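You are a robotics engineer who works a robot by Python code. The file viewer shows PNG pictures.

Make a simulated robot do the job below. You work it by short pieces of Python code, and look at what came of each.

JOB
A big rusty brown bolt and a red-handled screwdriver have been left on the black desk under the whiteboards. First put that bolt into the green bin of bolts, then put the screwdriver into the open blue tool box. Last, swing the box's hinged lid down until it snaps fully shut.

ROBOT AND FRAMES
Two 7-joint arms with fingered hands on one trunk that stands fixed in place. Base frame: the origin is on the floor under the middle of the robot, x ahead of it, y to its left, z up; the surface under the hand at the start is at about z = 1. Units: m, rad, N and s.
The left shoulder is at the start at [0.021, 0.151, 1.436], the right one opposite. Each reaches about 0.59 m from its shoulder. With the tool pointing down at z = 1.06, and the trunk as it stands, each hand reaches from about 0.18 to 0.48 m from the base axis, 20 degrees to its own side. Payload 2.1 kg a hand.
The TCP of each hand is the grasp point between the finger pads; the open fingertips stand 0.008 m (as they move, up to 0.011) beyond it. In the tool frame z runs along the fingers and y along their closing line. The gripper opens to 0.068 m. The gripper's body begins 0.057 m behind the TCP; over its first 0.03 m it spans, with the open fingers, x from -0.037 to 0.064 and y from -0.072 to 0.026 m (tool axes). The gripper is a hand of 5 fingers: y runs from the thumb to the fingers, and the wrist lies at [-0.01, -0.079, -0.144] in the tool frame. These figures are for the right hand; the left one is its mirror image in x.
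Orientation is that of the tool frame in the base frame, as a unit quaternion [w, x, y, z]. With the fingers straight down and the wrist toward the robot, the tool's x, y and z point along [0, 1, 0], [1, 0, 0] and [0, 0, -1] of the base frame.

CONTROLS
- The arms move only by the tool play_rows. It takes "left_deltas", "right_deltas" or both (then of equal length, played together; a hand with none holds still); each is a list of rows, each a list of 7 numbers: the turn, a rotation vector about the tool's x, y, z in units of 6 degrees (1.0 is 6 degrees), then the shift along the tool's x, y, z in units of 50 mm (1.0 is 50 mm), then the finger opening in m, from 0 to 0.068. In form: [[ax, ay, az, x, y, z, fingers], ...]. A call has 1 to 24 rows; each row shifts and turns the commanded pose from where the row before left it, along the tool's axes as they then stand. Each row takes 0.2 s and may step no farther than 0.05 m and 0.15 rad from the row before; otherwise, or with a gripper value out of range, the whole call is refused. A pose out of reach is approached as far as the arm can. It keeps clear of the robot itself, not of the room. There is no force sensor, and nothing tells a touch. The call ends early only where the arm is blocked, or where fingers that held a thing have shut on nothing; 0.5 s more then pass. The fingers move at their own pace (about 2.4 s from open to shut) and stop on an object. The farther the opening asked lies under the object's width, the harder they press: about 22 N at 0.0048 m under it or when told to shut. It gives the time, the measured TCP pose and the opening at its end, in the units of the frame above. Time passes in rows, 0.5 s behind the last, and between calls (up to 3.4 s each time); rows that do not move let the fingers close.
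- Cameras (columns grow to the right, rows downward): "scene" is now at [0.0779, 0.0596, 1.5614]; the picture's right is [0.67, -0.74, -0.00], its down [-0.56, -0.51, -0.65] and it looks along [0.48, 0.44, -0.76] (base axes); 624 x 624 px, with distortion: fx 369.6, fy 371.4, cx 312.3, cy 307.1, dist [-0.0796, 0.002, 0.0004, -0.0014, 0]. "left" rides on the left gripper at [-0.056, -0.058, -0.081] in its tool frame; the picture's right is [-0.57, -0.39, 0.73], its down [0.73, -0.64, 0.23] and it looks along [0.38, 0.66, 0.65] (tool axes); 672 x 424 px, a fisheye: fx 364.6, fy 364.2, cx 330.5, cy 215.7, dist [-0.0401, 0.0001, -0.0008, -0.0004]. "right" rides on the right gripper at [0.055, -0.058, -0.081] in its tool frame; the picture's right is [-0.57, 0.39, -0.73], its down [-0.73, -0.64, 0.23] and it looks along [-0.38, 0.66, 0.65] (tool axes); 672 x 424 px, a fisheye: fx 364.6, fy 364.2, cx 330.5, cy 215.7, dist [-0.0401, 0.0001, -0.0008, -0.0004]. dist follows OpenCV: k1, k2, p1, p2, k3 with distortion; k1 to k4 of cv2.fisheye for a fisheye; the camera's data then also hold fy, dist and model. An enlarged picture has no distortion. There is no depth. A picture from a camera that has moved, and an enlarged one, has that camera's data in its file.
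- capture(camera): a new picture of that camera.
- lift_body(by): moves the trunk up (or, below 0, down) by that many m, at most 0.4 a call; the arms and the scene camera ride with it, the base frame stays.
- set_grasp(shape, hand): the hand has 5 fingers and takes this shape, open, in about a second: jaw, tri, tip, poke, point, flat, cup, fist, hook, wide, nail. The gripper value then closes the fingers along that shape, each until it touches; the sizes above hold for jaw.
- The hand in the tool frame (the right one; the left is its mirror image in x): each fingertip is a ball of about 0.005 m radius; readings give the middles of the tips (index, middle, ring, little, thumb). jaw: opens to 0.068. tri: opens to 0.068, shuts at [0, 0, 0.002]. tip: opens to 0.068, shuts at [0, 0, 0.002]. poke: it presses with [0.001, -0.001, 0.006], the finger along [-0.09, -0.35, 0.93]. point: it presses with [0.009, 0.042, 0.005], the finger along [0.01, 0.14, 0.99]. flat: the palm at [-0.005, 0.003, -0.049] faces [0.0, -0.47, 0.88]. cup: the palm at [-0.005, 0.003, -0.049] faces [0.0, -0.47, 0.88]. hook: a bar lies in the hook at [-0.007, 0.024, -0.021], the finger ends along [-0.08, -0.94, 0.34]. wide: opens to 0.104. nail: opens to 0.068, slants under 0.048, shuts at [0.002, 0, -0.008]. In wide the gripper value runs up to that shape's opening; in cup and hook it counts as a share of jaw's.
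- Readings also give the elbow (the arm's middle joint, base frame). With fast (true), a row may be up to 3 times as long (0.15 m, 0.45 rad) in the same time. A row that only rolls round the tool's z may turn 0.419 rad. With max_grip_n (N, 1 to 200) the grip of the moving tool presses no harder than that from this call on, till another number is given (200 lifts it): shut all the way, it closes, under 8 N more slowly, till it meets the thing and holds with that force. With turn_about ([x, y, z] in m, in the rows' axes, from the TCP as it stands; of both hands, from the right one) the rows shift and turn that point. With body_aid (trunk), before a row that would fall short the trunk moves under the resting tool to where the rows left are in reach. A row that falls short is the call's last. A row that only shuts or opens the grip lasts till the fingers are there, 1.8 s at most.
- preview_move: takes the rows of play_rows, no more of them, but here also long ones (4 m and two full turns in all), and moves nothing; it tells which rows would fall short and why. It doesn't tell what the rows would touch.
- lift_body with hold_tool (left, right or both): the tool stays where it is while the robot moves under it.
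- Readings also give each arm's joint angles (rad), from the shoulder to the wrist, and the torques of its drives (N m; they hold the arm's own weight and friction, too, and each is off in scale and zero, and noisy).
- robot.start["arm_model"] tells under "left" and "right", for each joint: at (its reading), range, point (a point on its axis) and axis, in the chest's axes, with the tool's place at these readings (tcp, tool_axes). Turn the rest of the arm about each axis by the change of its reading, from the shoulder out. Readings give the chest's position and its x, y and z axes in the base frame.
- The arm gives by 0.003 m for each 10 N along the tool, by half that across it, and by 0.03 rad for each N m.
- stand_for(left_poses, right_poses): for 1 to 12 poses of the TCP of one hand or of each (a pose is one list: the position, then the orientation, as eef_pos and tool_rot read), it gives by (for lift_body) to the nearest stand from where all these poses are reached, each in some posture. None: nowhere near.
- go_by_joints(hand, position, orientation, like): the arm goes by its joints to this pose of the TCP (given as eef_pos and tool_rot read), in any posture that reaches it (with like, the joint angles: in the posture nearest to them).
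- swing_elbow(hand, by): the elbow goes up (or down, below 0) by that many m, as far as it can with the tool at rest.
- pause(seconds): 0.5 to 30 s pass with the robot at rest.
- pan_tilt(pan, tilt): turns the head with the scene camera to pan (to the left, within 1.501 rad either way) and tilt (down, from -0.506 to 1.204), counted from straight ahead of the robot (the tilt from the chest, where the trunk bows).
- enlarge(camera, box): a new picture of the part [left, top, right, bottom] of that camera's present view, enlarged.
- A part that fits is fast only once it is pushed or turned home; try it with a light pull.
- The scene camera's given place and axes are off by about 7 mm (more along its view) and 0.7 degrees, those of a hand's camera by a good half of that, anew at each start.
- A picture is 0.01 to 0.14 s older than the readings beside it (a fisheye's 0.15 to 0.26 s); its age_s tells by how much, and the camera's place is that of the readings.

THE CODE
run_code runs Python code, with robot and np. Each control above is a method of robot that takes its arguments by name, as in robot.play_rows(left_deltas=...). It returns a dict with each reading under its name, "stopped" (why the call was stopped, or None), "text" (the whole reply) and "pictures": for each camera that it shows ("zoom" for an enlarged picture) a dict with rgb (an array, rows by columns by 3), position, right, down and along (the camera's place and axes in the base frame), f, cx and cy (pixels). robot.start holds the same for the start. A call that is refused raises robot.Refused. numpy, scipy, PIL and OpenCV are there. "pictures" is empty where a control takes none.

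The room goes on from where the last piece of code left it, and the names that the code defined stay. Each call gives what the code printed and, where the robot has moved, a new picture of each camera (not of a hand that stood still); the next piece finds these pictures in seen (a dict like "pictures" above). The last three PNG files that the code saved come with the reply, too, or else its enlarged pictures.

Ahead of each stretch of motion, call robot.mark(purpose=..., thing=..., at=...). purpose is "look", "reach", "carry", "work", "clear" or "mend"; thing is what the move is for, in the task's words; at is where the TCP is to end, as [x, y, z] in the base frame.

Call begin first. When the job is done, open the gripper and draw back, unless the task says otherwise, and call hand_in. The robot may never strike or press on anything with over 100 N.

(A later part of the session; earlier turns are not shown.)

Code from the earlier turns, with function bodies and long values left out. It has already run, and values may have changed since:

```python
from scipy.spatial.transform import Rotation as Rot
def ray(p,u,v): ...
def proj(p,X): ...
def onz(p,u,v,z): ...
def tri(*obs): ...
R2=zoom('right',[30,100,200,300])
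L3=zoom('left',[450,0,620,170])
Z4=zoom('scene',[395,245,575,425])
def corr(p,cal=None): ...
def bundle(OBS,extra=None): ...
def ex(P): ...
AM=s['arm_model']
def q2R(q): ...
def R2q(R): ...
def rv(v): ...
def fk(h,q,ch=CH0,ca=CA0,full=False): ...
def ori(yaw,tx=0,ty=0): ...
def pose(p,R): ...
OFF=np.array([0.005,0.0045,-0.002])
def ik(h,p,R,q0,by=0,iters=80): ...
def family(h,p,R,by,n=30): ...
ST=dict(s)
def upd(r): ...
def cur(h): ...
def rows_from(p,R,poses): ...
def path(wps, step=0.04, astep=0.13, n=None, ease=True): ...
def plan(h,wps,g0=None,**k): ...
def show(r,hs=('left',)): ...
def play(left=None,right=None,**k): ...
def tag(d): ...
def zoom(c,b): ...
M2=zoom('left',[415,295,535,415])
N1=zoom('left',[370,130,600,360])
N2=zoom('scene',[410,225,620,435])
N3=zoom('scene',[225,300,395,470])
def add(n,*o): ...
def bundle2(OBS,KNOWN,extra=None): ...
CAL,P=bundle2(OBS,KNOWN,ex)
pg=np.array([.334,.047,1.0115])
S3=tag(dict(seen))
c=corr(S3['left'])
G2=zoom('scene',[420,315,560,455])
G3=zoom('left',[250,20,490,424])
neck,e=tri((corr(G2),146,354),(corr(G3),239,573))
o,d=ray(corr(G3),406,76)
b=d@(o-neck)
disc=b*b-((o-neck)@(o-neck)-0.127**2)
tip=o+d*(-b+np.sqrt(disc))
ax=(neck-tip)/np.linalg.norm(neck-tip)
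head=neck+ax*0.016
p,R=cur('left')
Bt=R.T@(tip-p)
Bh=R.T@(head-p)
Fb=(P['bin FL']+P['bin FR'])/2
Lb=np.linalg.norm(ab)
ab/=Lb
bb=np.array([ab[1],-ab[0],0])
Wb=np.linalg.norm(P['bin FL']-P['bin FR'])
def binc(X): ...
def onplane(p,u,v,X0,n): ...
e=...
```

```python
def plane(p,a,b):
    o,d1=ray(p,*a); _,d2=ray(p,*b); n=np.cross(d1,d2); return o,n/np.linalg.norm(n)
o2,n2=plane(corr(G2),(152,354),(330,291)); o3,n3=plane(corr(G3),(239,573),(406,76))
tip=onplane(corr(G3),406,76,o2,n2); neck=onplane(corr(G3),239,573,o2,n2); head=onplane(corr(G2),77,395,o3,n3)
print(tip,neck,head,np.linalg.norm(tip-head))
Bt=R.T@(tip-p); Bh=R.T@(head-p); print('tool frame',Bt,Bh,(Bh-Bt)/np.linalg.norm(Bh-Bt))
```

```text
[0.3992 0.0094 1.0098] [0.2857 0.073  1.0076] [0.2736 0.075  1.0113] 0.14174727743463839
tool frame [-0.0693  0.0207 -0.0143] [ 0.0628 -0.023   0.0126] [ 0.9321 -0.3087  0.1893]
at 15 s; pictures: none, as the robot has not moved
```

```python
EZ=np.array([0,0,1.])
def mkbox(o,A,lo,hi): 
    lo=np.array(lo,float);hi=np.array(hi,float); A=np.array(A); return (np.array(o)+(lo+hi)/2@A,A,(hi-lo)/2)
def sdf(B,X):
    c,A,h=B; q=np.abs((X-c)@A.T)-h
    return np.linalg.norm(np.maximum(q,0),axis=1)+np.minimum(q.max(1),0)
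F0=np.r_[Fb[:2],0]; Ab=[ab,bb,EZ]; w=Wb/2+.001
BIN=[mkbox(F0,Ab,[-.002,-w,1],[Lb,-w+.005,1.126]),mkbox(F0,Ab,[-.002,w-.005,1],[Lb,w,1.126]),mkbox(F0,Ab,[Lb-.008,-w,1],[Lb,w,1.126]),mkbox(F0,Ab,[-.004,-w,1],[.004,w,1.076]),
     mkbox(F0,Ab,[-.003,-w,1],[.004,-.06,1.126]),mkbox(F0,Ab,[-.003,.06,1],[.004,w,1.126])]
hb=P['box BL']-P['box BR']+P['box latchL l']-P['box latchR r']; hb[2]=0; hb/=np.linalg.norm(hb); nb=np.array([hb[1],-hb[0],0]); YB=np.degrees(np.arctan2(nb[1],nb[0]))
Ax=np.array([nb,hb,EZ]); H0=(P['box latchL l']+P['box latchR r'])/2; H0=H0+nb*((P['hingeR r']-H0)@nb); H0[2]=0
def boxc(X): return (np.array(X)-H0)@Ax.T
for n in P:
    if n[:3] in('box','lid','hin'): print(n,boxc(P[n]))
print(YB,H0)
TB=[mkbox(H0,Ax,[-.208,-.2,1],[-.2,.2,1.126]),mkbox(H0,Ax,[-.008,-.2,1],[0,.2,1.124]),mkbox(H0,Ax,[-.205,-.2,1],[0,-.192,1.124]),mkbox(H0,Ax,[-.205,.192,1],[0,.2,1.124])]
def grid(lo,hi,d=0.008):
    g=np.meshgrid(*[np.linspace(a,b,max(2,int(np.ceil((b-a)/d))+1)) for a,b in zip(lo,hi)]); X=np.stack(g,-1).reshape(-1,3)
    return X[(np.isclose(X,lo)|np.isclose(X,hi)).any(1)]
HF=grid([-.018,-.034,-.06],[.038,.038,.007]); HB=grid([-.064,-.072,-.087],[.037,.026,-.057])
def seg(a,b,n=12): return np.linspace(a,b,n)
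def chest(): return np.array(ST['chest position']),np.array(ST['chest axes']).T
def ik2(p,R,q0,h='left',ch=None,iters=60):
    c,ca=chest() if ch is None else ch
    q=np.array(q0,float); lo,hi=AM[h]['range'].T
    for i in range(iters):
        pos,Rt,pts,axs=fk(h,q,c+OFF,ca,full=True)
        e=np.r_[np.array(p)-pos,0.2*Rot.from_matrix(R@Rt.T).as_rotvec()]
        if np.linalg.norm(e)<2e-4: break
        J=np.r_[np.cross(axs,pos-pts).T,0.2*axs.T]
        dq=J.T@np.linalg.solve(J@J.T+1e-4*np.eye(6),e)
        dq*=min(1,0.3/np.abs(dq).max()); q=np.clip(q+dq,lo+.02,hi-.02)
    return q,np.linalg.norm(e),pts
def clear(p,R,env,obj=None,elbow=None):
    parts={'fing':(p+HF@R.T,0),'body':(p+HB@R.T,0),'flange':(p+seg([.01,-.05,-.105],[.01,-.079,-.144])@R.T,.04),'wrist':(p+np.array([[.01,-.079,-.144]])@R.T,.055)}
    if elbow is not None: parts['fore']=(seg(parts['wrist'][0][0],elbow),.055)
    if obj is not None: parts['obj']=(p+obj[0]@R.T,obj[1])
    return {k:round(float(min((sdf(B,X)-r).min() for B in env)),3) for k,(X,r) in parts.items()}
BO=(seg(Bt,Bh,18),np.r_[[.008]*15,[.014]*3])
qn=np.array(ST['left_joint angles']); print('model offset now',cur('left')[0]-fk('left',qn,*chest())[0])
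OFF=cur('left')[0]-fk('left',qn,*chest())[0]
def binp(s_,b_,z_): return F0+s_*ab+b_*bb+z_*EZ
for (s_,b_,z_,yaw,tx,ty) in ((.092,.016,1.05,-45,0,20),(.092,.016,1.05,-45,0,15),(.092,.016,1.05,-40,0,20),(.092,.016,1.05,-50,0,20),(.092,.012,1.05,-45,6,22),(.092,.012,1.045,-45,6,20),(.092,.016,1.04,-45,0,20),(.09,.01,1.04,-45,10,22)):
    p_=binp(s_,b_,z_);R_=ori(yaw,tx,ty); q,e,pts=ik2(p_,R_,[1.8,.2,-2.1,.8,1.6,-.6,0])
    print((s_,b_,z_,yaw,tx,ty),round(e,4),'q4',round(q[3],2),clear(p_,R_,BIN,BO,pts[3]),binc(p_+R_@Bt),binc(p_+R_@Bh))
```

```text
box latchR r [-0.209  -0.1329  1.1259]
box latchR l [-0.2095 -0.0886  1.1259]
box latchL r [-0.2069  0.0887  1.126 ]
box latchL l [-0.2075  0.1329  1.1259]
box FR [-0.2021 -0.1957  1.1219]
box BR [-0.0047 -0.1958  1.1222]
box BL [-0.0061  0.1917  1.1234]
lid TR [ 0.0544 -0.1954  1.3228]
lid BR [ 0.005  -0.1986  1.1326]
lid TL [0.0581 0.1921 1.3227]
lid BL [0.0034 0.191  1.132 ]
lid mark [ 0.0788 -0.077   1.214 ]
hingeR r [ 0.     -0.1328  1.1254]
hingeR l [ 0.     -0.0928  1.1253]
lid latchL l [0.0492 0.1302 1.3311]
lid latchL r [0.0492 0.0921 1.3308]
33.02309924720153 [0.3715 0.5042 0.    ]
model offset now [ 0.0042  0.0033 -0.0017]
(0.092, 0.016, 1.05, -45, 0, 20) 0.0 q4 0.94 {'fing': 0.015, 'body': 0.004, 'flange': 0.004, 'wrist': 0.008, 'fore': 0.008, 'obj': 0.01} [0.022  0.0367 1.0397] [ 0.1554 -0.007   1.0597]
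(0.092, 0.016, 1.05, -45, 0, 15) 0.0001 q4 0.82 {'fing': 0.015, 'body': 0.005, 'flange': 0.005, 'wrist': 0.011, 'fore': 0.011, 'obj': 0.009} [0.0214 0.0367 1.0458] [ 0.156  -0.007   1.0541]
(0.092, 0.016, 1.05, -40, 0, 20) 0.0002 q4 0.96 {'fing': 0.012, 'body': 0.006, 'flange': 0.006, 'wrist': 0.009, 'fore': 0.009, 'obj': 0.012} [0.0241 0.0427 1.0397] [ 0.1531 -0.0125  1.0597]
(0.092, 0.016, 1.05, -50, 0, 20) 0.0 q4 0.91 {'fing': 0.012, 'body': 0.005, 'flange': 0.002, 'wrist': 0.008, 'fore': 0.008, 'obj': 0.008} [0.0205 0.0305 1.0397] [ 0.1571 -0.0014  1.0597]
(0.092, 0.012, 1.05, -45, 6, 22) 0.0 q4 0.88 {'fing': 0.013, 'body': 0.007, 'flange': 0.012, 'wrist': 0.015, 'fore': 0.015, 'obj': 0.011} [0.0233 0.0341 1.0352] [ 0.1541 -0.0122  1.0642]
(0.092, 0.012, 1.045, -45, 6, 20) 0.0 q4 0.83 {'fing': 0.013, 'body': 0.008, 'flange': 0.009, 'wrist': 0.012, 'fore': 0.012, 'obj': 0.011} [0.0228 0.0341 1.0326] [ 0.1545 -0.0122  1.057 ]
(0.092, 0.016, 1.04, -45, 0, 20) 0.0 q4 0.93 {'fing': 0.015, 'body': 0.004, 'flange': -0.002, 'wrist': -0.002, 'fore': -0.002, 'obj': 0.01} [0.022  0.0367 1.0297] [ 0.1554 -0.007   1.0497]
(0.09, 0.01, 1.04, -45, 10, 22) 0.0 q4 0.8 {'fing': 0.011, 'body': 0.002, 'flange': 0.013, 'wrist': 0.012, 'fore': 0.01, 'obj': 0.01} [0.0218 0.0329 1.0237] [ 0.1514 -0.0149  1.0558]
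at 15 s; pictures: none, as the robot has not moved
```

```python
Rr=ori(-45,7,14)
p,R=cur('left')
wps=[(p+[-.002,-.004,.05],ori(42,0,12),0),([.335,.025,1.125],ori(15,2,12),0),([.385,.02,1.165],ori(-20,5,13),0),(binp(.06,.014,1.165),Rr,0),(binp(.092,.014,1.125),Rr,0)]
ps=path([(p,R,0)]+wps,step=0.03,astep=0.12); q=qn
for p_,R_,g in ps:
    q,e,pts=ik2(p_,R_,q); print(p_,round(e,4),np.round(q,2),clear(p_,R_,BIN+TB,BO,pts[3]))
lr=rows_from(p,R,ps)
fin=rows_from(ps[-1][0],Rr,[(binp(.092,.014,1.085),Rr,0),(binp(.092,.014,1.046),Rr,0)])
print(len(lr),robot.preview_move(left_deltas=lr+fin)['text'])
```

```text
[0.334  0.0444 1.0273] 0.0 [ 1.86  0.17 -1.94  1.75  1.38 -1.77  2.22] {'fing': 0.024, 'body': 0.037, 'flange': 0.074, 'wrist': 0.094, 'fore': 0.08, 'obj': 0.035}
[0.3329 0.0419 1.0567] 0.0 [ 1.94  0.19 -1.89  1.76  1.44 -1.81  2.17] {'fing': 0.027, 'body': 0.04, 'flange': 0.082, 'wrist': 0.108, 'fore': 0.096, 'obj': 0.04}
[0.333  0.0381 1.0783] 0.0 [ 1.99  0.21 -1.85  1.8   1.45 -1.81  2.06] {'fing': 0.03, 'body': 0.044, 'flange': 0.092, 'wrist': 0.122, 'fore': 0.108, 'obj': 0.05}
[0.3334 0.033  1.0968] 0.0 [ 2.04  0.23 -1.81  1.82  1.45 -1.79  1.94] {'fing': 0.031, 'body': 0.053, 'flange': 0.104, 'wrist': 0.135, 'fore': 0.117, 'obj': 0.065}
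[0.3341 0.0281 1.1124] 0.0 [ 2.07  0.25 -1.77  1.83  1.44 -1.76  1.81] {'fing': 0.03, 'body': 0.064, 'flange': 0.114, 'wrist': 0.146, 'fore': 0.124, 'obj': 0.068}
[0.335 0.025 1.125] 0.0 [ 2.1   0.28 -1.74  1.85  1.44 -1.73  1.69] {'fing': 0.026, 'body': 0.073, 'flange': 0.122, 'wrist': 0.154, 'fore': 0.129, 'obj': 0.068}
[0.3385 0.0234 1.1363] 0.0 [ 2.12  0.31 -1.71  1.84  1.43 -1.69  1.55] {'fing': 0.024, 'body': 0.082, 'flange': 0.127, 'wrist': 0.16, 'fore': 0.131, 'obj': 0.06}
[0.3463 0.022  1.1471] 0.0 [ 2.12  0.33 -1.69  1.81  1.43 -1.64  1.38] {'fing': 0.026, 'body': 0.09, 'flange': 0.13, 'wrist': 0.163, 'fore': 0.132, 'obj': 0.05}
[0.3573 0.0209 1.1564] 0.0 [ 2.12  0.35 -1.67  1.75  1.43 -1.58  1.21] {'fing': 0.034, 'body': 0.098, 'flange': 0.131, 'wrist': 0.163, 'fore': 0.131, 'obj': 0.04}
[0.3707 0.0202 1.1627] 0.0 [ 2.1   0.36 -1.65  1.68  1.43 -1.52  1.02] {'fing': 0.041, 'body': 0.105, 'flange': 0.13, 'wrist': 0.161, 'fore': 0.128, 'obj': 0.032}
[0.3855 0.02   1.165 ] 0.0 [ 2.08  0.36 -1.63  1.6   1.44 -1.45  0.83] {'fing': 0.044, 'body': 0.107, 'flange': 0.125, 'wrist': 0.155, 'fore': 0.123, 'obj': 0.029}
[0.409  0.0254 1.165 ] 0.0 [ 2.04  0.36 -1.63  1.47  1.45 -1.38  0.61] {'fing': 0.042, 'body': 0.104, 'flange': 0.116, 'wrist': 0.145, 'fore': 0.115, 'obj': 0.03}
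[0.4416 0.0378 1.165 ] 0.0002 [ 1.99  0.33 -1.61  1.24  1.49 -1.31  0.3 ] {'fing': 0.034, 'body': 0.092, 'flange': 0.11, 'wrist': 0.136, 'fore': 0.106, 'obj': 0.039}
[0.4736 0.053  1.165 ] 0.0 [ 1.94  0.25 -1.57  0.92  1.56 -1.28 -0.06] {'fing': 0.033, 'body': 0.082, 'flange': 0.112, 'wrist': 0.134, 'fore': 0.101, 'obj': 0.039}
[0.4958 0.0668 1.1642] 0.0 [ 1.91  0.11 -1.52  0.52  1.63 -1.28 -0.42] {'fing': 0.029, 'body': 0.076, 'flange': 0.115, 'wrist': 0.135, 'fore': 0.107, 'obj': 0.032}
[0.51   0.0801 1.1411] 0.0015 [ 1.85  0.01 -1.51  0.24  1.65 -1.23 -0.62] {'fing': 0.017, 'body': 0.053, 'flange': 0.093, 'wrist': 0.112, 'fore': 0.095, 'obj': 0.018}
[0.5152 0.087  1.125 ] 0.0022 [ 1.81  0.03 -1.51  0.24  1.65 -1.2  -0.64] {'fing': 0.016, 'body': 0.04, 'flange': 0.078, 'wrist': 0.096, 'fore': 0.083, 'obj': 0.022}
17 left hand would fall short: row 16 (row 16: the arm is stretched; short by 0.019 m and 0.0 rad; another posture of the arm reaches the last pose; with body_aid the robot looks for a place from which the rows are in reach)
left fingertips at the last pose, as now bent (base frame): [[0.52, 0.082, 1.042], [0.525, 0.09, 1.046], [0.53, 0.097, 1.052], [0.536, 0.104, 1.061], [0.505, 0.093, 1.046]]
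at 15 s; pictures: scene
```

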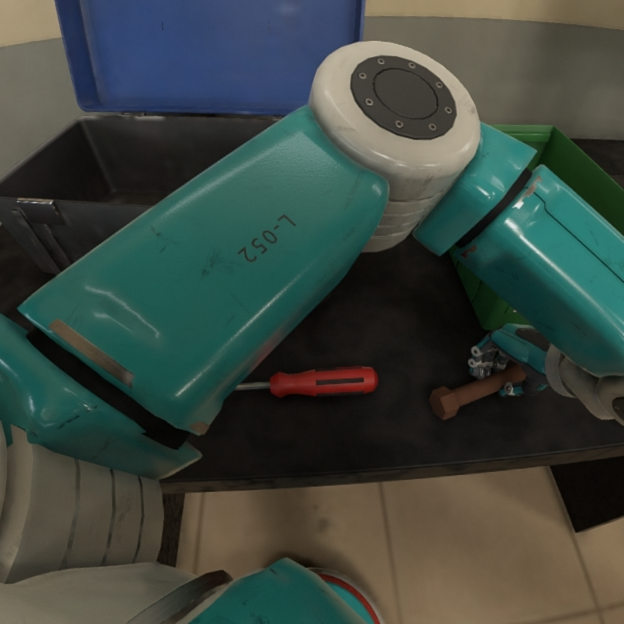

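```python
Rh=ori(-45,5,21); Rr=ori(-45,7,16)
wps=[(p+[-.002,-.004,.05],ori(42,0,12),0),([.335,.025,1.125],ori(15,1,13),0),([.385,.02,1.163],ori(-20,3,17),0),(binp(.045,.014,1.16),Rh,0),(binp(.086,.014,1.118),Rh,0)]
ps=path([(p,R,0)]+wps,step=0.026,astep=0.12); q=qn; worst=1
for p_,R_,g in ps:
    q,e,pts=ik2(p_,R_,q); c=clear(p_,R_,BIN+TB,BO,pts[3]); worst=min(worst,min(c.values()))
lr=rows_from(p,R,ps)
fin=rows_from(ps[-1][0],Rh,[(binp(.09,.014,1.085),ori(-45,6,19),0),(binp(.091,.014,1.046),Rr,0)])
t=robot.preview_move(left_deltas=lr+fin)['text']; print(len(lr),worst,q,t)
if t.startswith('every row') and worst>0.012:
    robot.mark(purpose='carry',thing='big rusty brown bolt',at=binp(.091,.014,1.046).tolist())
    r=play(lr); print(ST['left_fingertips'])
```

```text
18 0.015 [ 1.8119  0.2727 -1.6182  0.8265  1.5027 -1.0673 -0.2929] every row is in reach
left fingertips at the last pose, as now bent (base frame): [[0.519, 0.081, 1.043], [0.525, 0.089, 1.046], [0.53, 0.096, 1.052], [0.535, 0.103, 1.062], [0.505, 0.093, 1.046]]
t 19.6 stopped None chest [0.0161, -0.0008, 1.1959]
left [0.5077 0.0836 1.1197] z [ 0.1895  0.3116 -0.9311] y [ 0.73   -0.6789 -0.0786] w 0.0042 
 q [1.81, 0.302, -1.606, 0.892, 1.466, -1.075, -0.244] elbow [0.2438, 0.1911, 1.2388] 
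 tq [8.89, 0.26, 1.77, -0.68, -0.1, 0.19, 0.03]
[[-0.0033, 0.0061, 0.0027], [0.0066, -0.0017, -0.003], [0.0179, -0.0001, -0.0017], [0.0278, 0.0027, -0.0084], [-0.0165, -0.0029, -0.0017]]
at 20 s; pictures: scene, left
```

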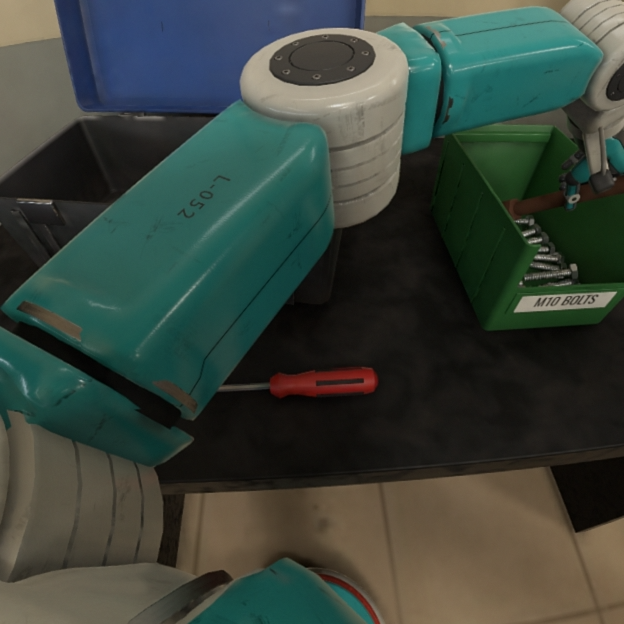

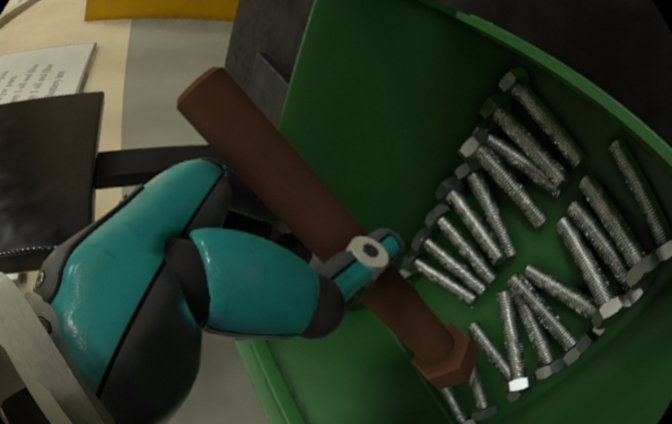

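```python
S5=tag(dict(seen))
H1=zoom('scene',[484,120,624,260]); H2=zoom('left',[160,40,500,400]); H3=zoom('left',[380,280,510,410])
```

```text
at 20 s; pictures: 062_zoom.png, 063_zoom.png, 064_zoom.png
```

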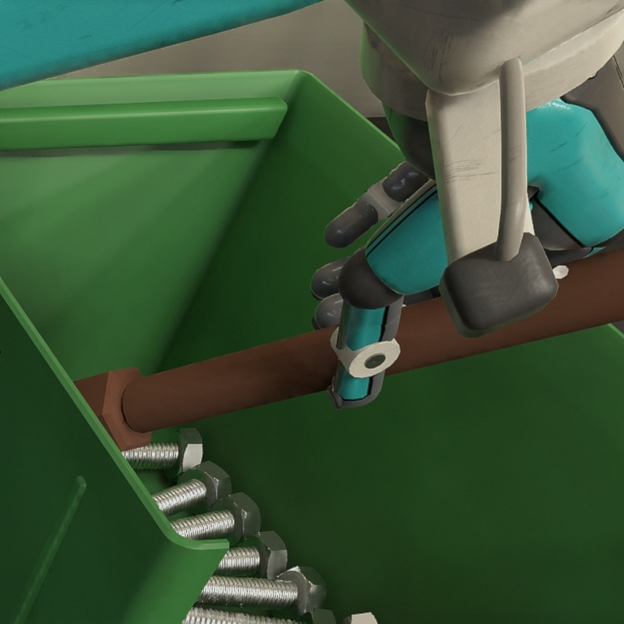

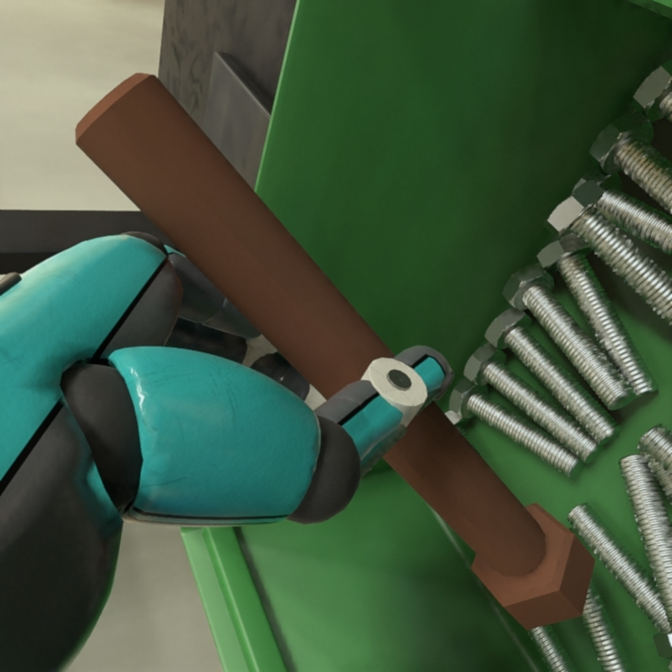

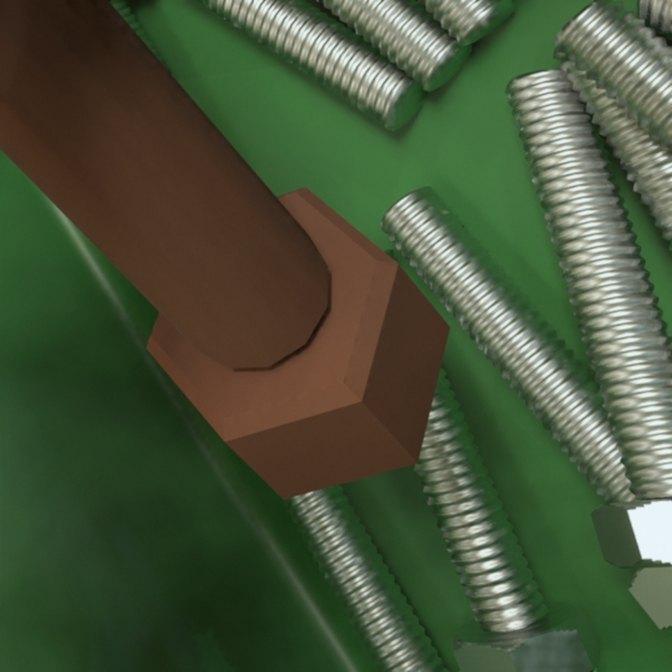

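```python
p,R=cur('left')
neck,e=tri((corr(H1),136,405),(corr(H3),250,293)); print(neck,e)
o2,n2=plane(corr(H1),(136,405),(600,291)); 
tip=onplane(corr(H2),115,107,o2,n2); print(tip,np.linalg.norm(tip-neck))
o,d=ray(corr(H2),115,107); b=d@(o-neck); disc=b*b-((o-neck)@(o-neck)-0.127**2); print([o+d*t for t in (-b-np.sqrt(disc),-b+np.sqrt(disc))])
# distance by apparent width
_,da=ray(corr(H2),76,141);_,db=ray(corr(H2),157,76); print('tip by width',o+d*0.008/np.sin(np.arccos(da@db)/2))
ax=(neck-tip)/np.linalg.norm(neck-tip); head=neck+ax*.016
print('bin coords tip',binc(tip),'head',binc(head)); Bt=R.T@(tip-p); Bh=R.T@(head-p); print(Bt,Bh)
print('bin corners',proj(corr(H1),[P['bin BR'],P['bin FL']]))
c2=robot.capture(camera='left')['pictures']['left']; print(np.abs(c2['rgb'].astype(float)-S5['left']['rgb']).mean())
```

```text
[0.5049 0.1218 1.0815] [0.0009, 0.0009]
[0.4744 0.0353 1.1687] 0.1265556450443323
[array([0.4709, 0.0367, 1.1695]), array([0.5008, 0.0245, 1.1631])]
tip by width [0.4985 0.0255 1.1636]
bin coords tip [0.0266 0.0218 1.1687] head [ 0.1197 -0.0229  1.0705]
[-0.0365  0.0047 -0.067 ] [ 0.0158 -0.0288  0.0613]
bin corners [[307.4338  70.737 ]
 [184.3475 540.8792]]
2.669957556528901
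at 20 s; pictures: none, as the robot has not moved
```

```python
tip=np.array([0.500,0.0248,1.1633]); ax=(neck-tip)/np.linalg.norm(neck-tip); head=neck+ax*.016
Bt=R.T@(tip-p); Bh=R.T@(head-p); print(Bt,Bh,binc(tip),binc(head)); BO=(seg(Bt,Bh,18),np.r_[[.008]*15,[.014]*3])
qn=np.array(ST['left_joint angles'])
for (s_,b_,z_,yaw,tx,ty) in ((.095,.006,1.072,-52,5,26),(.1,.012,1.07,-52,5,28),(.11,.014,1.065,-52,3,34),(.11,.018,1.062,-55,3,36),(.115,.018,1.058,-52,0,38),(.115,.016,1.06,-50,0,36),(.115,.012,1.06,-47,0,36),(.115,.012,1.06,-50,4,40)):
    p_=binp(s_,b_,z_);R_=ori(yaw,tx,ty); q,e,pts=ik2(p_,R_,qn)
    t_,h_=binc(p_+R_@Bt),binc(p_+R_@Bh); dd=(t_-h_)[:2]; flat=h_[:2]+dd/np.linalg.norm(dd)*.143
    print((s_,b_,z_,yaw,tx,ty),round(e,4),'q4',round(q[3],2),clear(p_,R_,BIN,BO,pts[3]),t_,h_,'flat tip',flat,'cam',binc(p_+R_@[-.056,-.058,-.081]))
```

```text
[-0.0286  0.0309 -0.0604] [ 0.0148 -0.0321  0.0604] [0.0372 0.0473 1.1633] [ 0.1184 -0.0261  1.0712]
(0.095, 0.006, 1.072, -52, 5, 26) 0.0 q4 1.01 {'fing': 0.02, 'body': -0.001, 'flange': 0.017, 'wrist': 0.031, 'fore': 0.031, 'obj': 0.026} [0.0401 0.0355 1.1111] [ 0.1377 -0.0262  1.0269] flat tip [0.0169 0.0502] cam [ 0.0139 -0.0551  1.1245]
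(0.1, 0.012, 1.07, -52, 5, 28) 0.0 q4 0.95 {'fing': 0.014, 'body': 0.004, 'flange': 0.017, 'wrist': 0.027, 'fore': 0.027, 'obj': 0.02} [0.0437 0.0414 1.1073] [ 0.1443 -0.02    1.0263] flat tip [0.0222 0.0545] cam [ 0.0172 -0.0493  1.1194]
(0.11, 0.014, 1.065, -52, 3, 34) 0.0 q4 1.02 {'fing': 0.013, 'body': 0.004, 'flange': 0.007, 'wrist': 0.012, 'fore': 0.012, 'obj': 0.02} [0.0497 0.0408 1.0976] [ 0.159  -0.0154  1.0246] flat tip [0.0319 0.05  ] cam [ 0.0239 -0.0507  1.1033]
(0.11, 0.018, 1.062, -55, 3, 36) 0.0 q4 1.02 {'fing': 0.008, 'body': 0.003, 'flange': 0.004, 'wrist': 0.007, 'fore': 0.007, 'obj': 0.02} [0.0473 0.0414 1.0927] [ 0.1619 -0.0086  1.0232] flat tip [0.0308 0.0487] cam [ 0.0261 -0.0513  1.097 ]
(0.115, 0.018, 1.058, -52, 0, 38) 0.0 q4 1.06 {'fing': 0.009, 'body': 0.003, 'flange': -0.004, 'wrist': -0.003, 'fore': -0.003, 'obj': 0.02} [0.052  0.0413 1.088 ] [ 0.1674 -0.0078  1.0195] flat tip [0.0359 0.0482] cam [ 0.0288 -0.051   1.0874]
(0.115, 0.016, 1.06, -50, 0, 36) 0.0 q4 1.05 {'fing': 0.012, 'body': 0.004, 'flange': -0.001, 'wrist': 0.001, 'fore': 0.001, 'obj': 0.02} [0.0539 0.0416 1.092 ] [ 0.1651 -0.0118  1.0198] flat tip [0.0362 0.0501] cam [ 0.0275 -0.0499  1.0926]
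(0.115, 0.012, 1.06, -47, 0, 36) 0.0 q4 1.08 {'fing': 0.018, 'body': 0.006, 'flange': -0.002, 'wrist': 0.001, 'fore': 0.001, 'obj': 0.02} [0.0553 0.0408 1.092 ] [ 0.1636 -0.0184  1.0198] flat tip [0.0381 0.0502] cam [ 0.0242 -0.0492  1.0926]
(0.115, 0.012, 1.06, -50, 4, 40) 0.0 q4 1.09 {'fing': 0.016, 'body': 0.006, 'flange': 0.0, 'wrist': -0.0, 'fore': -0.0, 'obj': 0.02} [0.0529 0.0417 1.0861] [ 0.1666 -0.0198  1.025 ] flat tip [0.0408 0.0482] cam [ 0.0225 -0.0485  1.089 ]
at 20 s; pictures: none, as the robot has not moved
```

```python
pr=binp(.107,.013,1.069); Rr=ori(-50,4,31)
print(clear(pr,Rr,BIN,BO))
lr=plan('left',[(pr,Rr,0)],step=0.016,astep=0.07)
t=robot.preview_move(left_deltas=lr)['text']; print(len(lr),t)
if t.startswith('every row'):
    robot.mark(purpose='carry',thing='big rusty brown bolt',at=pr.tolist())
    r=play(lr)
    robot.mark(purpose='clear',thing='big rusty brown bolt',at=pr.tolist())
    r=play([[0,0,0,0,0,0,0.034]]); print(ST['left_fingertips'])
```

```text
{'fing': 0.014, 'body': 0.007, 'flange': 0.014, 'wrist': 0.021, 'obj': 0.018}
4 every row is in reach
left fingertips at the last pose, as now bent (base frame): [[0.531, 0.095, 1.064], [0.53, 0.105, 1.075], [0.539, 0.11, 1.08], [0.545, 0.111, 1.09], [0.514, 0.093, 1.062]]
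t 20.7 stopped None chest [0.0161, -0.0008, 1.1959]
left [0.5259 0.1003 1.0655] z [ 0.3456  0.3855 -0.8555] y [ 0.6659 -0.7431 -0.0658] w 0.0041 
 q [1.684, 0.365, -1.67, 0.981, 1.283, -0.85, -0.279] elbow [0.2431, 0.2053, 1.2042] 
 tq [8.09, 0.38, 1.73, -0.79, -0.17, 0.15, 0.06]
t 21.9 stopped None chest [0.0157, -0.0009, 1.196]
left [0.5263 0.0998 1.0657] z [ 0.3453  0.3861 -0.8554] y [ 0.6678 -0.7415 -0.0651] w 0.034 
 q [1.682, 0.358, -1.669, 0.969, 1.288, -0.85, -0.288] elbow [0.2463, 0.2047, 1.2059] 
 tq [7.21, -0.27, 1.61, -0.74, -0.04, 0.13, 0.02]
[[-0.0039, 0.0217, 0.0027], [0.0069, 0.0221, 0.004], [0.0176, 0.0223, -0.0003], [0.0284, 0.0225, -0.0073], [-0.0003, -0.0218, 0.0018]]
at 22 s; pictures: scene, left
```

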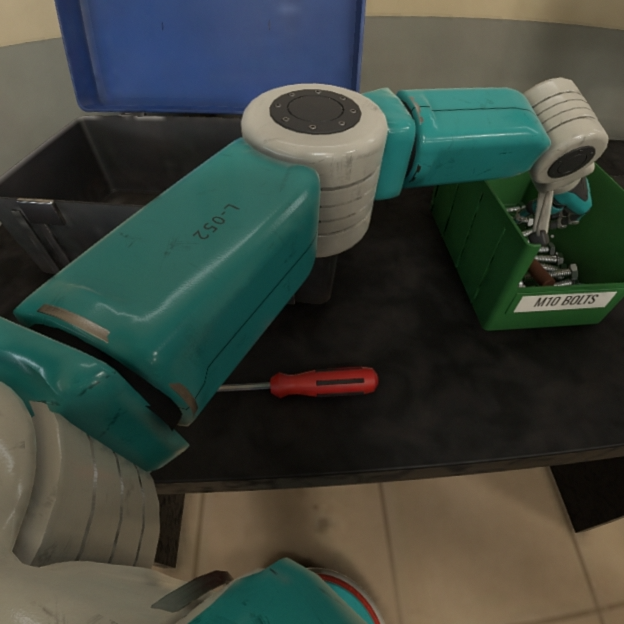

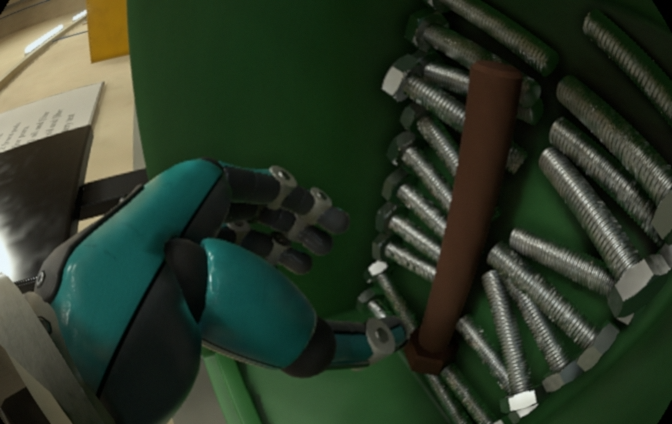

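```python
sdd=P['sd tip']-P['sd butt']; sdd[2]=0; sdd/=np.linalg.norm(sdd); YS=np.degrees(np.arctan2(sdd[1],sdd[0]))-90
pS=P['sd butt']+sdd*0.046; pS[2]=1.012; RS=ori(YS,0,0); print(pS,YS)
def boxp(n_,h_,z_): return H0+np.array([n_,h_,z_])@Ax
print(robot.stand_for(left_poses=[pose(pS,RS),pose(pS+[0,0,.15],RS),pose(boxp(-.08,-.03,1.025),ori(YB,15)),pose(boxp(.062,0,1.322),ori(YB,-76))])['text'])
robot.mark(purpose='clear',thing='green bin of bolts',at=[.526,.100,1.226])
r=upd(robot.lift_body(by=0.16)); show(r); print(r['chest axes'])
p,R=cur('left'); qn=np.array(ST['left_joint angles'])
wps=[([.40,.115,1.21],ori(-15,2,18),.042),([.275,.145,1.165],ori(25,0,5),.052),(pS+[0,0,.075],RS,.054)]
ps=path([(p,R,.034)]+wps,step=0.035,astep=0.13); q=qn
for p_,R_,g in ps:
    q,e,pts=ik2(p_,R_,q); print(p_,round(e,4),np.round(q,2),pts[3],min(clear(p_,R_,BIN+TB,None,pts[3]).values()))
lr=rows_from(p,R,ps); fin=rows_from(ps[-1][0],RS,[(pS+[0,0,.035],RS,.05),(pS,RS,.05)])
print(len(lr),robot.preview_move(left_deltas=lr+fin)['text'])
```

```text
[0.2296 0.1666 1.012 ] 45.47302243733819
by: None
t 24.3 stopped None chest [0.0091, -0.001, 1.3554]
left [0.5287 0.0999 1.2271] z [ 0.3523  0.3879 -0.8517] y [ 0.6662 -0.7431 -0.0628] w 0.0338 
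 q [1.382, 0.241, -0.99, 0.841, 0.836, -1.068, -0.532] elbow [0.2392, 0.1813, 1.3273] 
 tq [8.18, 0.46, 1.12, 0.65, 0.0, 0.08, 0.09]
[[0.9998, 0.0, -0.019], [0.0, 1.0, 0.0011], [0.019, -0.0011, 0.9998]]
[0.5145 0.101  1.2263] 0.0 [ 1.34  0.3  -1.    1.01  0.79 -1.14 -0.37] [0.2406 0.1948 1.316 ] 0.088
[0.4867 0.1035 1.2238] 0.0001 [ 1.28  0.4  -1.    1.28  0.72 -1.28 -0.11] [0.2326 0.2157 1.3044] 0.087
[0.4596 0.1066 1.2204] 0.0 [ 1.23  0.47 -0.99  1.49  0.67 -1.41  0.11] [0.2248 0.2302 1.2953] 0.082
[0.4333 0.11   1.2162] 0.0 [ 1.17  0.52 -0.97  1.66  0.64 -1.54  0.3 ] [0.2173 0.2411 1.2872] 0.077
[0.4078 0.1138 1.2115] 0.0 [ 1.12  0.57 -0.95  1.8   0.62 -1.66  0.48] [0.2099 0.2498 1.2797] 0.073
[0.383  0.1179 1.2065] 0.0 [ 1.06  0.61 -0.93  1.95  0.59 -1.76  0.65] [0.2014 0.258  1.2714] 0.068
[0.3583 0.1227 1.2007] 0.0 [ 0.99  0.64 -0.91  2.09  0.56 -1.87  0.82] [0.192  0.2655 1.2628] 0.064
[0.3342 0.128  1.1937] 0.0 [ 0.92  0.68 -0.89  2.22  0.52 -1.96  0.99] [0.1819 0.2718 1.2539] 0.066
[0.3112 0.1339 1.1851] 0.0004 [ 0.96  0.77 -1.01  2.33  0.58 -1.99  1.26] [0.1753 0.2871 1.2645] 0.074
[0.2898 0.1401 1.1745] 0.0005 [ 1.03  0.86 -1.17  2.42  0.63 -1.99  1.53] [0.1699 0.3001 1.2776] 0.058
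[0.2703 0.1467 1.1611] 0.0005 [ 1.07  0.92 -1.32  2.49  0.64 -1.99  1.78] [0.1643 0.3085 1.2849] 0.044
[0.2528 0.1541 1.1371] 0.0084 [ 1.03  0.95 -1.44  2.49  0.55 -1.99  1.98] [0.1558 0.3129 1.2791] 0.045
[0.237  0.1623 1.1045] 0.0011 [ 0.9   0.97 -1.52  2.49  0.41 -1.97  2.14] [0.1421 0.3154 1.2642] 0.054
[0.2296 0.1666 1.087 ] 0.0 [ 0.84  0.97 -1.55  2.46  0.34 -1.94  2.22] [0.1351 0.3161 1.2572] 0.056
14 every row is in reach
left fingertips at the last pose, as now bent (base frame): [[0.246, 0.178, 1.01], [0.239, 0.186, 1.01], [0.231, 0.194, 1.013], [0.225, 0.202, 1.021], [0.213, 0.15, 1.011]]
at 24 s; pictures: scene, right, left
```

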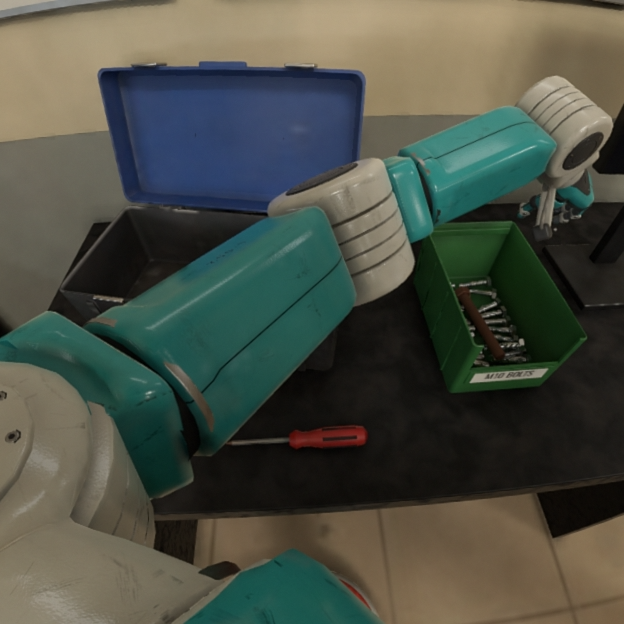

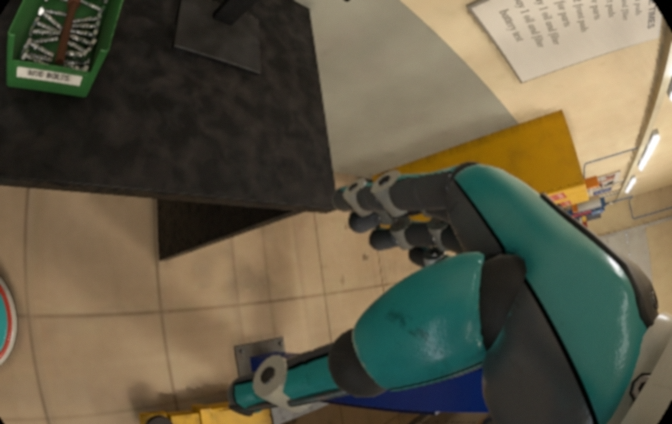

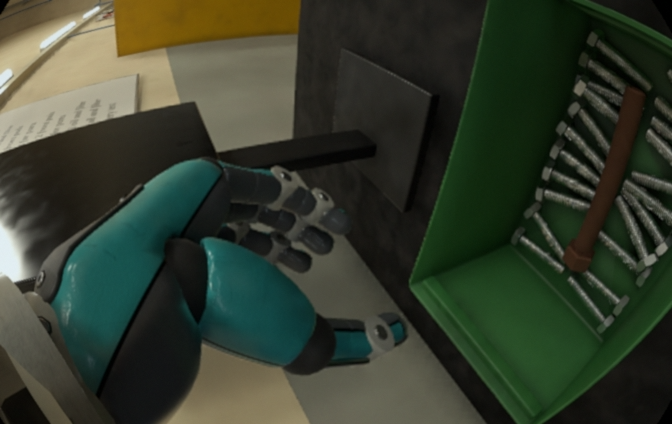

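```python
S6=tag(dict(seen)); K1=zoom('scene',[170,30,330,130]); K2=zoom('scene',[80,30,260,130])
for nm,p_,R_ in (('sd',pS,RS),('sd up',pS+[0,0,.15],RS),('box',boxp(-.08,-.03,1.025),ori(YB,15)),('lid',boxp(.062,0,1.322),ori(YB,-76)),('lid r',boxp(.062,-.06,1.322),ori(YB,-76))):
    print(nm,robot.stand_for(left_poses=[pose(p_,R_)])['text'])
wps=[([.40,.11,1.20],ori(-15,2,18),.042),([.28,.135,1.14],ori(25,0,6),.052),(pS+[0,0,.06],RS,.054)]
ps=path([(p,R,.034)]+wps,step=0.035,astep=0.13); q=qn; worst=1
for p_,R_,g in ps:
    q,e,pts=ik2(p_,R_,q); worst=min(worst,min(clear(p_,R_,BIN+TB,None,pts[3]).values()))
lr=rows_from(p,R,ps); fin=rows_from(ps[-1][0],RS,[(pS+[0,0,.03],RS,.05),(pS,RS,.05)])
t=robot.preview_move(left_deltas=lr+fin)['text']; print(len(lr),worst,t)
if t.startswith('every row') and worst>.03:
    robot.mark(purpose='reach',thing='red-handled screwdriver',at=pS.tolist())
    r=play(lr)
```

```text
sd by: 0.0
sd up by: 0.1
box by: -0.2
lid by: -0.1
lid r by: -0.1
14 0.038 every row is in reach
left fingertips at the last pose, as now bent (base frame): [[0.246, 0.178, 1.01], [0.239, 0.186, 1.01], [0.231, 0.194, 1.013], [0.225, 0.202, 1.021], [0.213, 0.15, 1.011]]
t 27.6 stopped None chest [0.0067, 0.0003, 1.3553]
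left [0.2268 0.1675 1.074 ] z [-0.0019  0.0008 -1.    ] y [ 0.6966  0.7174 -0.0008] w 0.0557 
 q [0.579, 0.942, -1.326, 2.416, 0.197, -1.941, 2.079] elbow [0.1068, 0.3143, 1.2364] 
 tq [3.13, 1.61, 1.18, 0.49, -0.15, -0.08, 0.0]
at 28 s; pictures: scene, left, 074_zoom.png, 075_zoom.png
```

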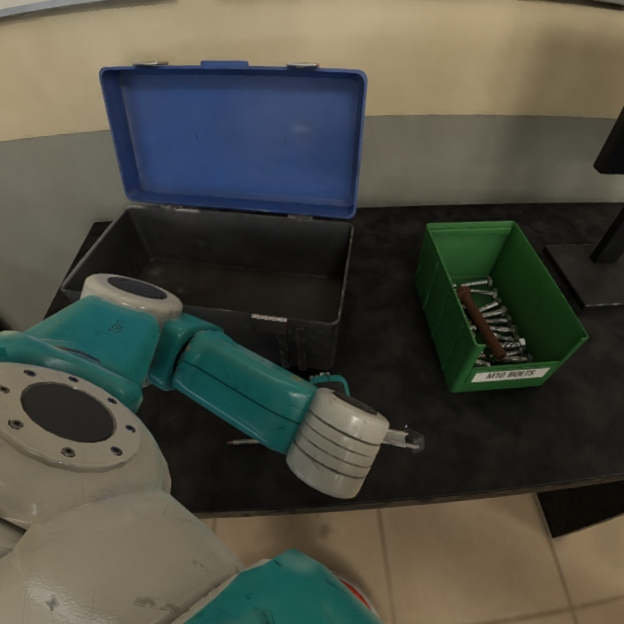

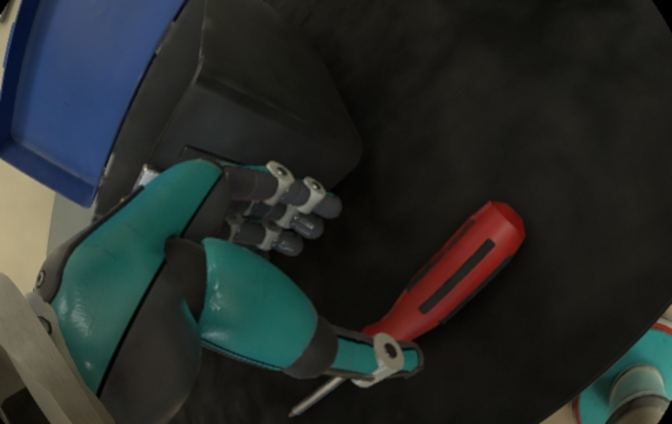

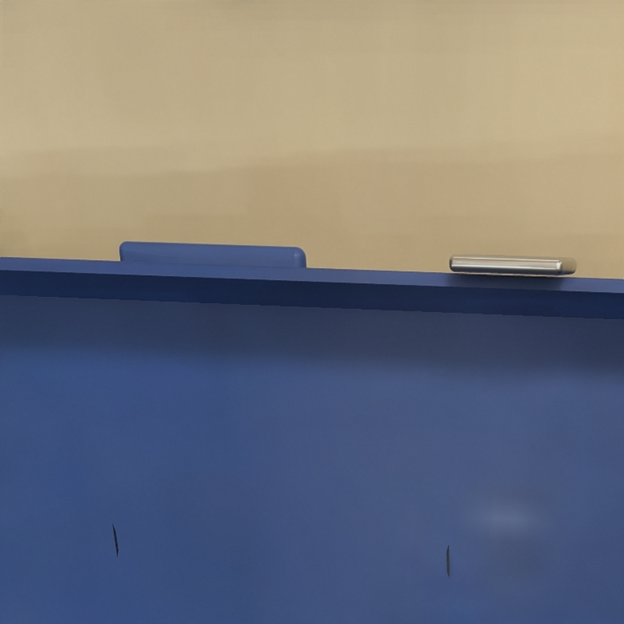

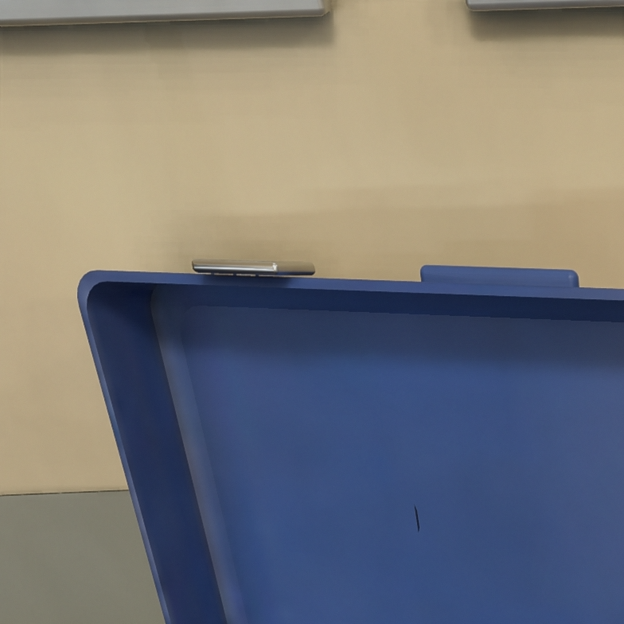

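```python
S7=tag(dict(seen)); J1=zoom('left',[360,185,540,365]); c=corr(S7['left'])
print('stripe a',onz(c,422,310,1.0245),P['sd stripe a'],'b',onz(c,492,242,1.0245),P['sd stripe b'],'tip',onz(c,289,416,1.0125),P['sd tip'])
print(tri((c,422,310),(corr(N3),333,298),(corr(M2),323,286)),tri((c,492,242),(corr(N3),507,289),(corr(M2),426,203)))
print(proj(corr(J1),[pS+[0,0,.0015],pS+[0,0,.0015]-sdd*.03]))
dist=np.dot(pS-corr(N3)['position'],corr(N3)['along']); _,d1=ray(N3,420,242); _,d2=ray(N3,420,344); print('dia',np.linalg.norm(pS-corr(N3)['position'])*2*np.sin(np.arccos(d1@d2)/2))
```

```text
stripe a [0.2191 0.1695 1.0245] [0.2164 0.1705 1.0231] b [0.2487 0.1397 1.0245] [0.2469 0.1396 1.0232] tip [0.1333 0.2629 1.0125] [0.1321 0.2626 1.0124]
(array([0.2174, 0.1718, 1.0207]), [0.0015, 0.0008, 0.001]) (array([0.2479, 0.1402, 1.0224]), [0.0012, 0.0009, 0.0005])
[[258.3471 339.0283]
 [411.9176 196.9445]]
dia 0.02603717161654236
at 28 s; pictures: 084_zoom.png
```

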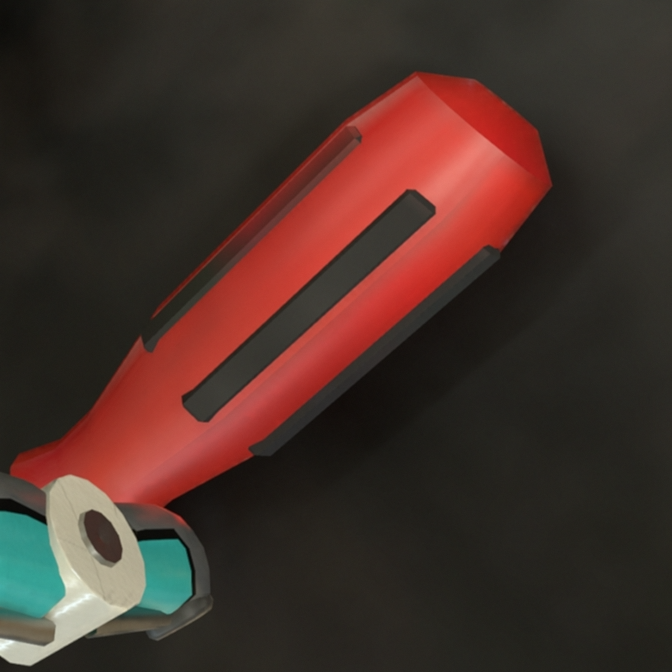

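```python
pS=pS+[.0008,.0003,0]
lr=plan('left',[(pS,RS,.046)],g0=.054,step=0.018)
robot.mark(purpose='reach',thing='red-handled screwdriver',at=pS.tolist())
r=play(lr); p,R=cur('left'); print('err',R.T@(p-pS))
if abs((R.T@(p-pS))[1])<.004 and abs(p[2]-pS[2])<.003:
    r=play([[0,0,0,0,0,0,0.019]]); print(ST['left_fingertips'])
```

```text
t 29.6 stopped None chest [0.0069, 0.0001, 1.3553]
left [0.2335 0.1652 1.012 ] z [ 0.0037 -0.0015 -1.    ] y [0.7043 0.7099 0.0015] w 0.0468 
 q [0.487, 0.862, -1.391, 2.135, 0.054, -1.712, 2.105] elbow [0.1038, 0.3018, 1.214] 
 tq [3.33, 1.45, 1.17, 0.7, -0.09, -0.12, 0.02]
err [-0.0034  0.001   0.    ]
t 30.9 stopped None chest [0.0069, 0.0002, 1.3553]
left [0.2331 0.1642 1.0114] z [ 0.0037 -0.0015 -1.    ] y [0.7043 0.7099 0.0015] w 0.0174 
 q [0.485, 0.859, -1.393, 2.133, 0.052, -1.712, 2.107] elbow [0.1019, 0.3007, 1.2106] 
 tq [2.73, 1.55, 1.07, 0.61, -0.21, -0.06, 0.09]
[[-0.0016, 0.0131, 0.0021], [0.0089, 0.0117, 0.0008], [0.0173, 0.0121, 0.0005], [0.0275, 0.0108, -0.0081], [-0.0019, -0.012, 0.0014]]
at 31 s; pictures: scene, left
```

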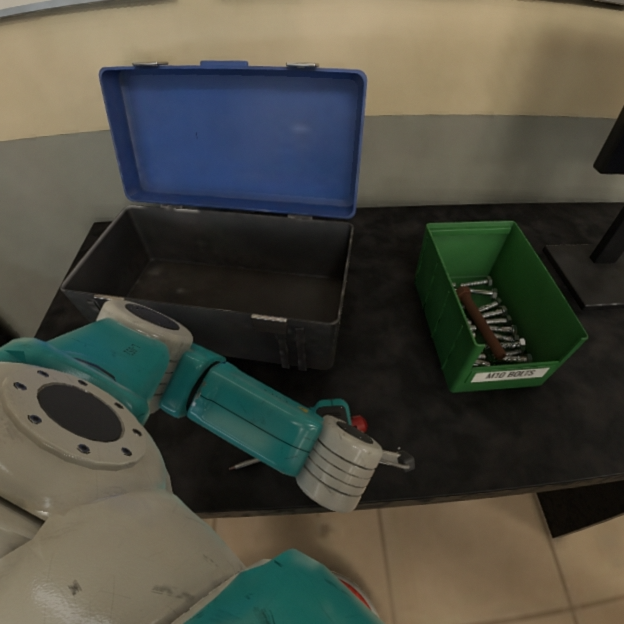

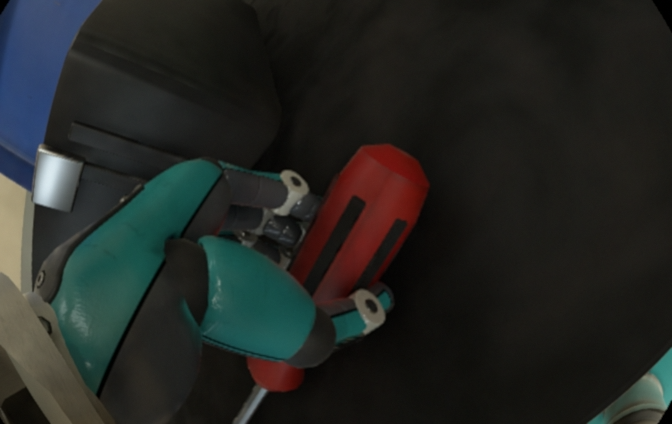

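```python
S8=tag(dict(seen)); J2=zoom('left',[200,130,460,424]); J3=zoom('scene',[215,360,385,520])
```

```text
at 31 s; pictures: 088_zoom.png, 089_zoom.png
```

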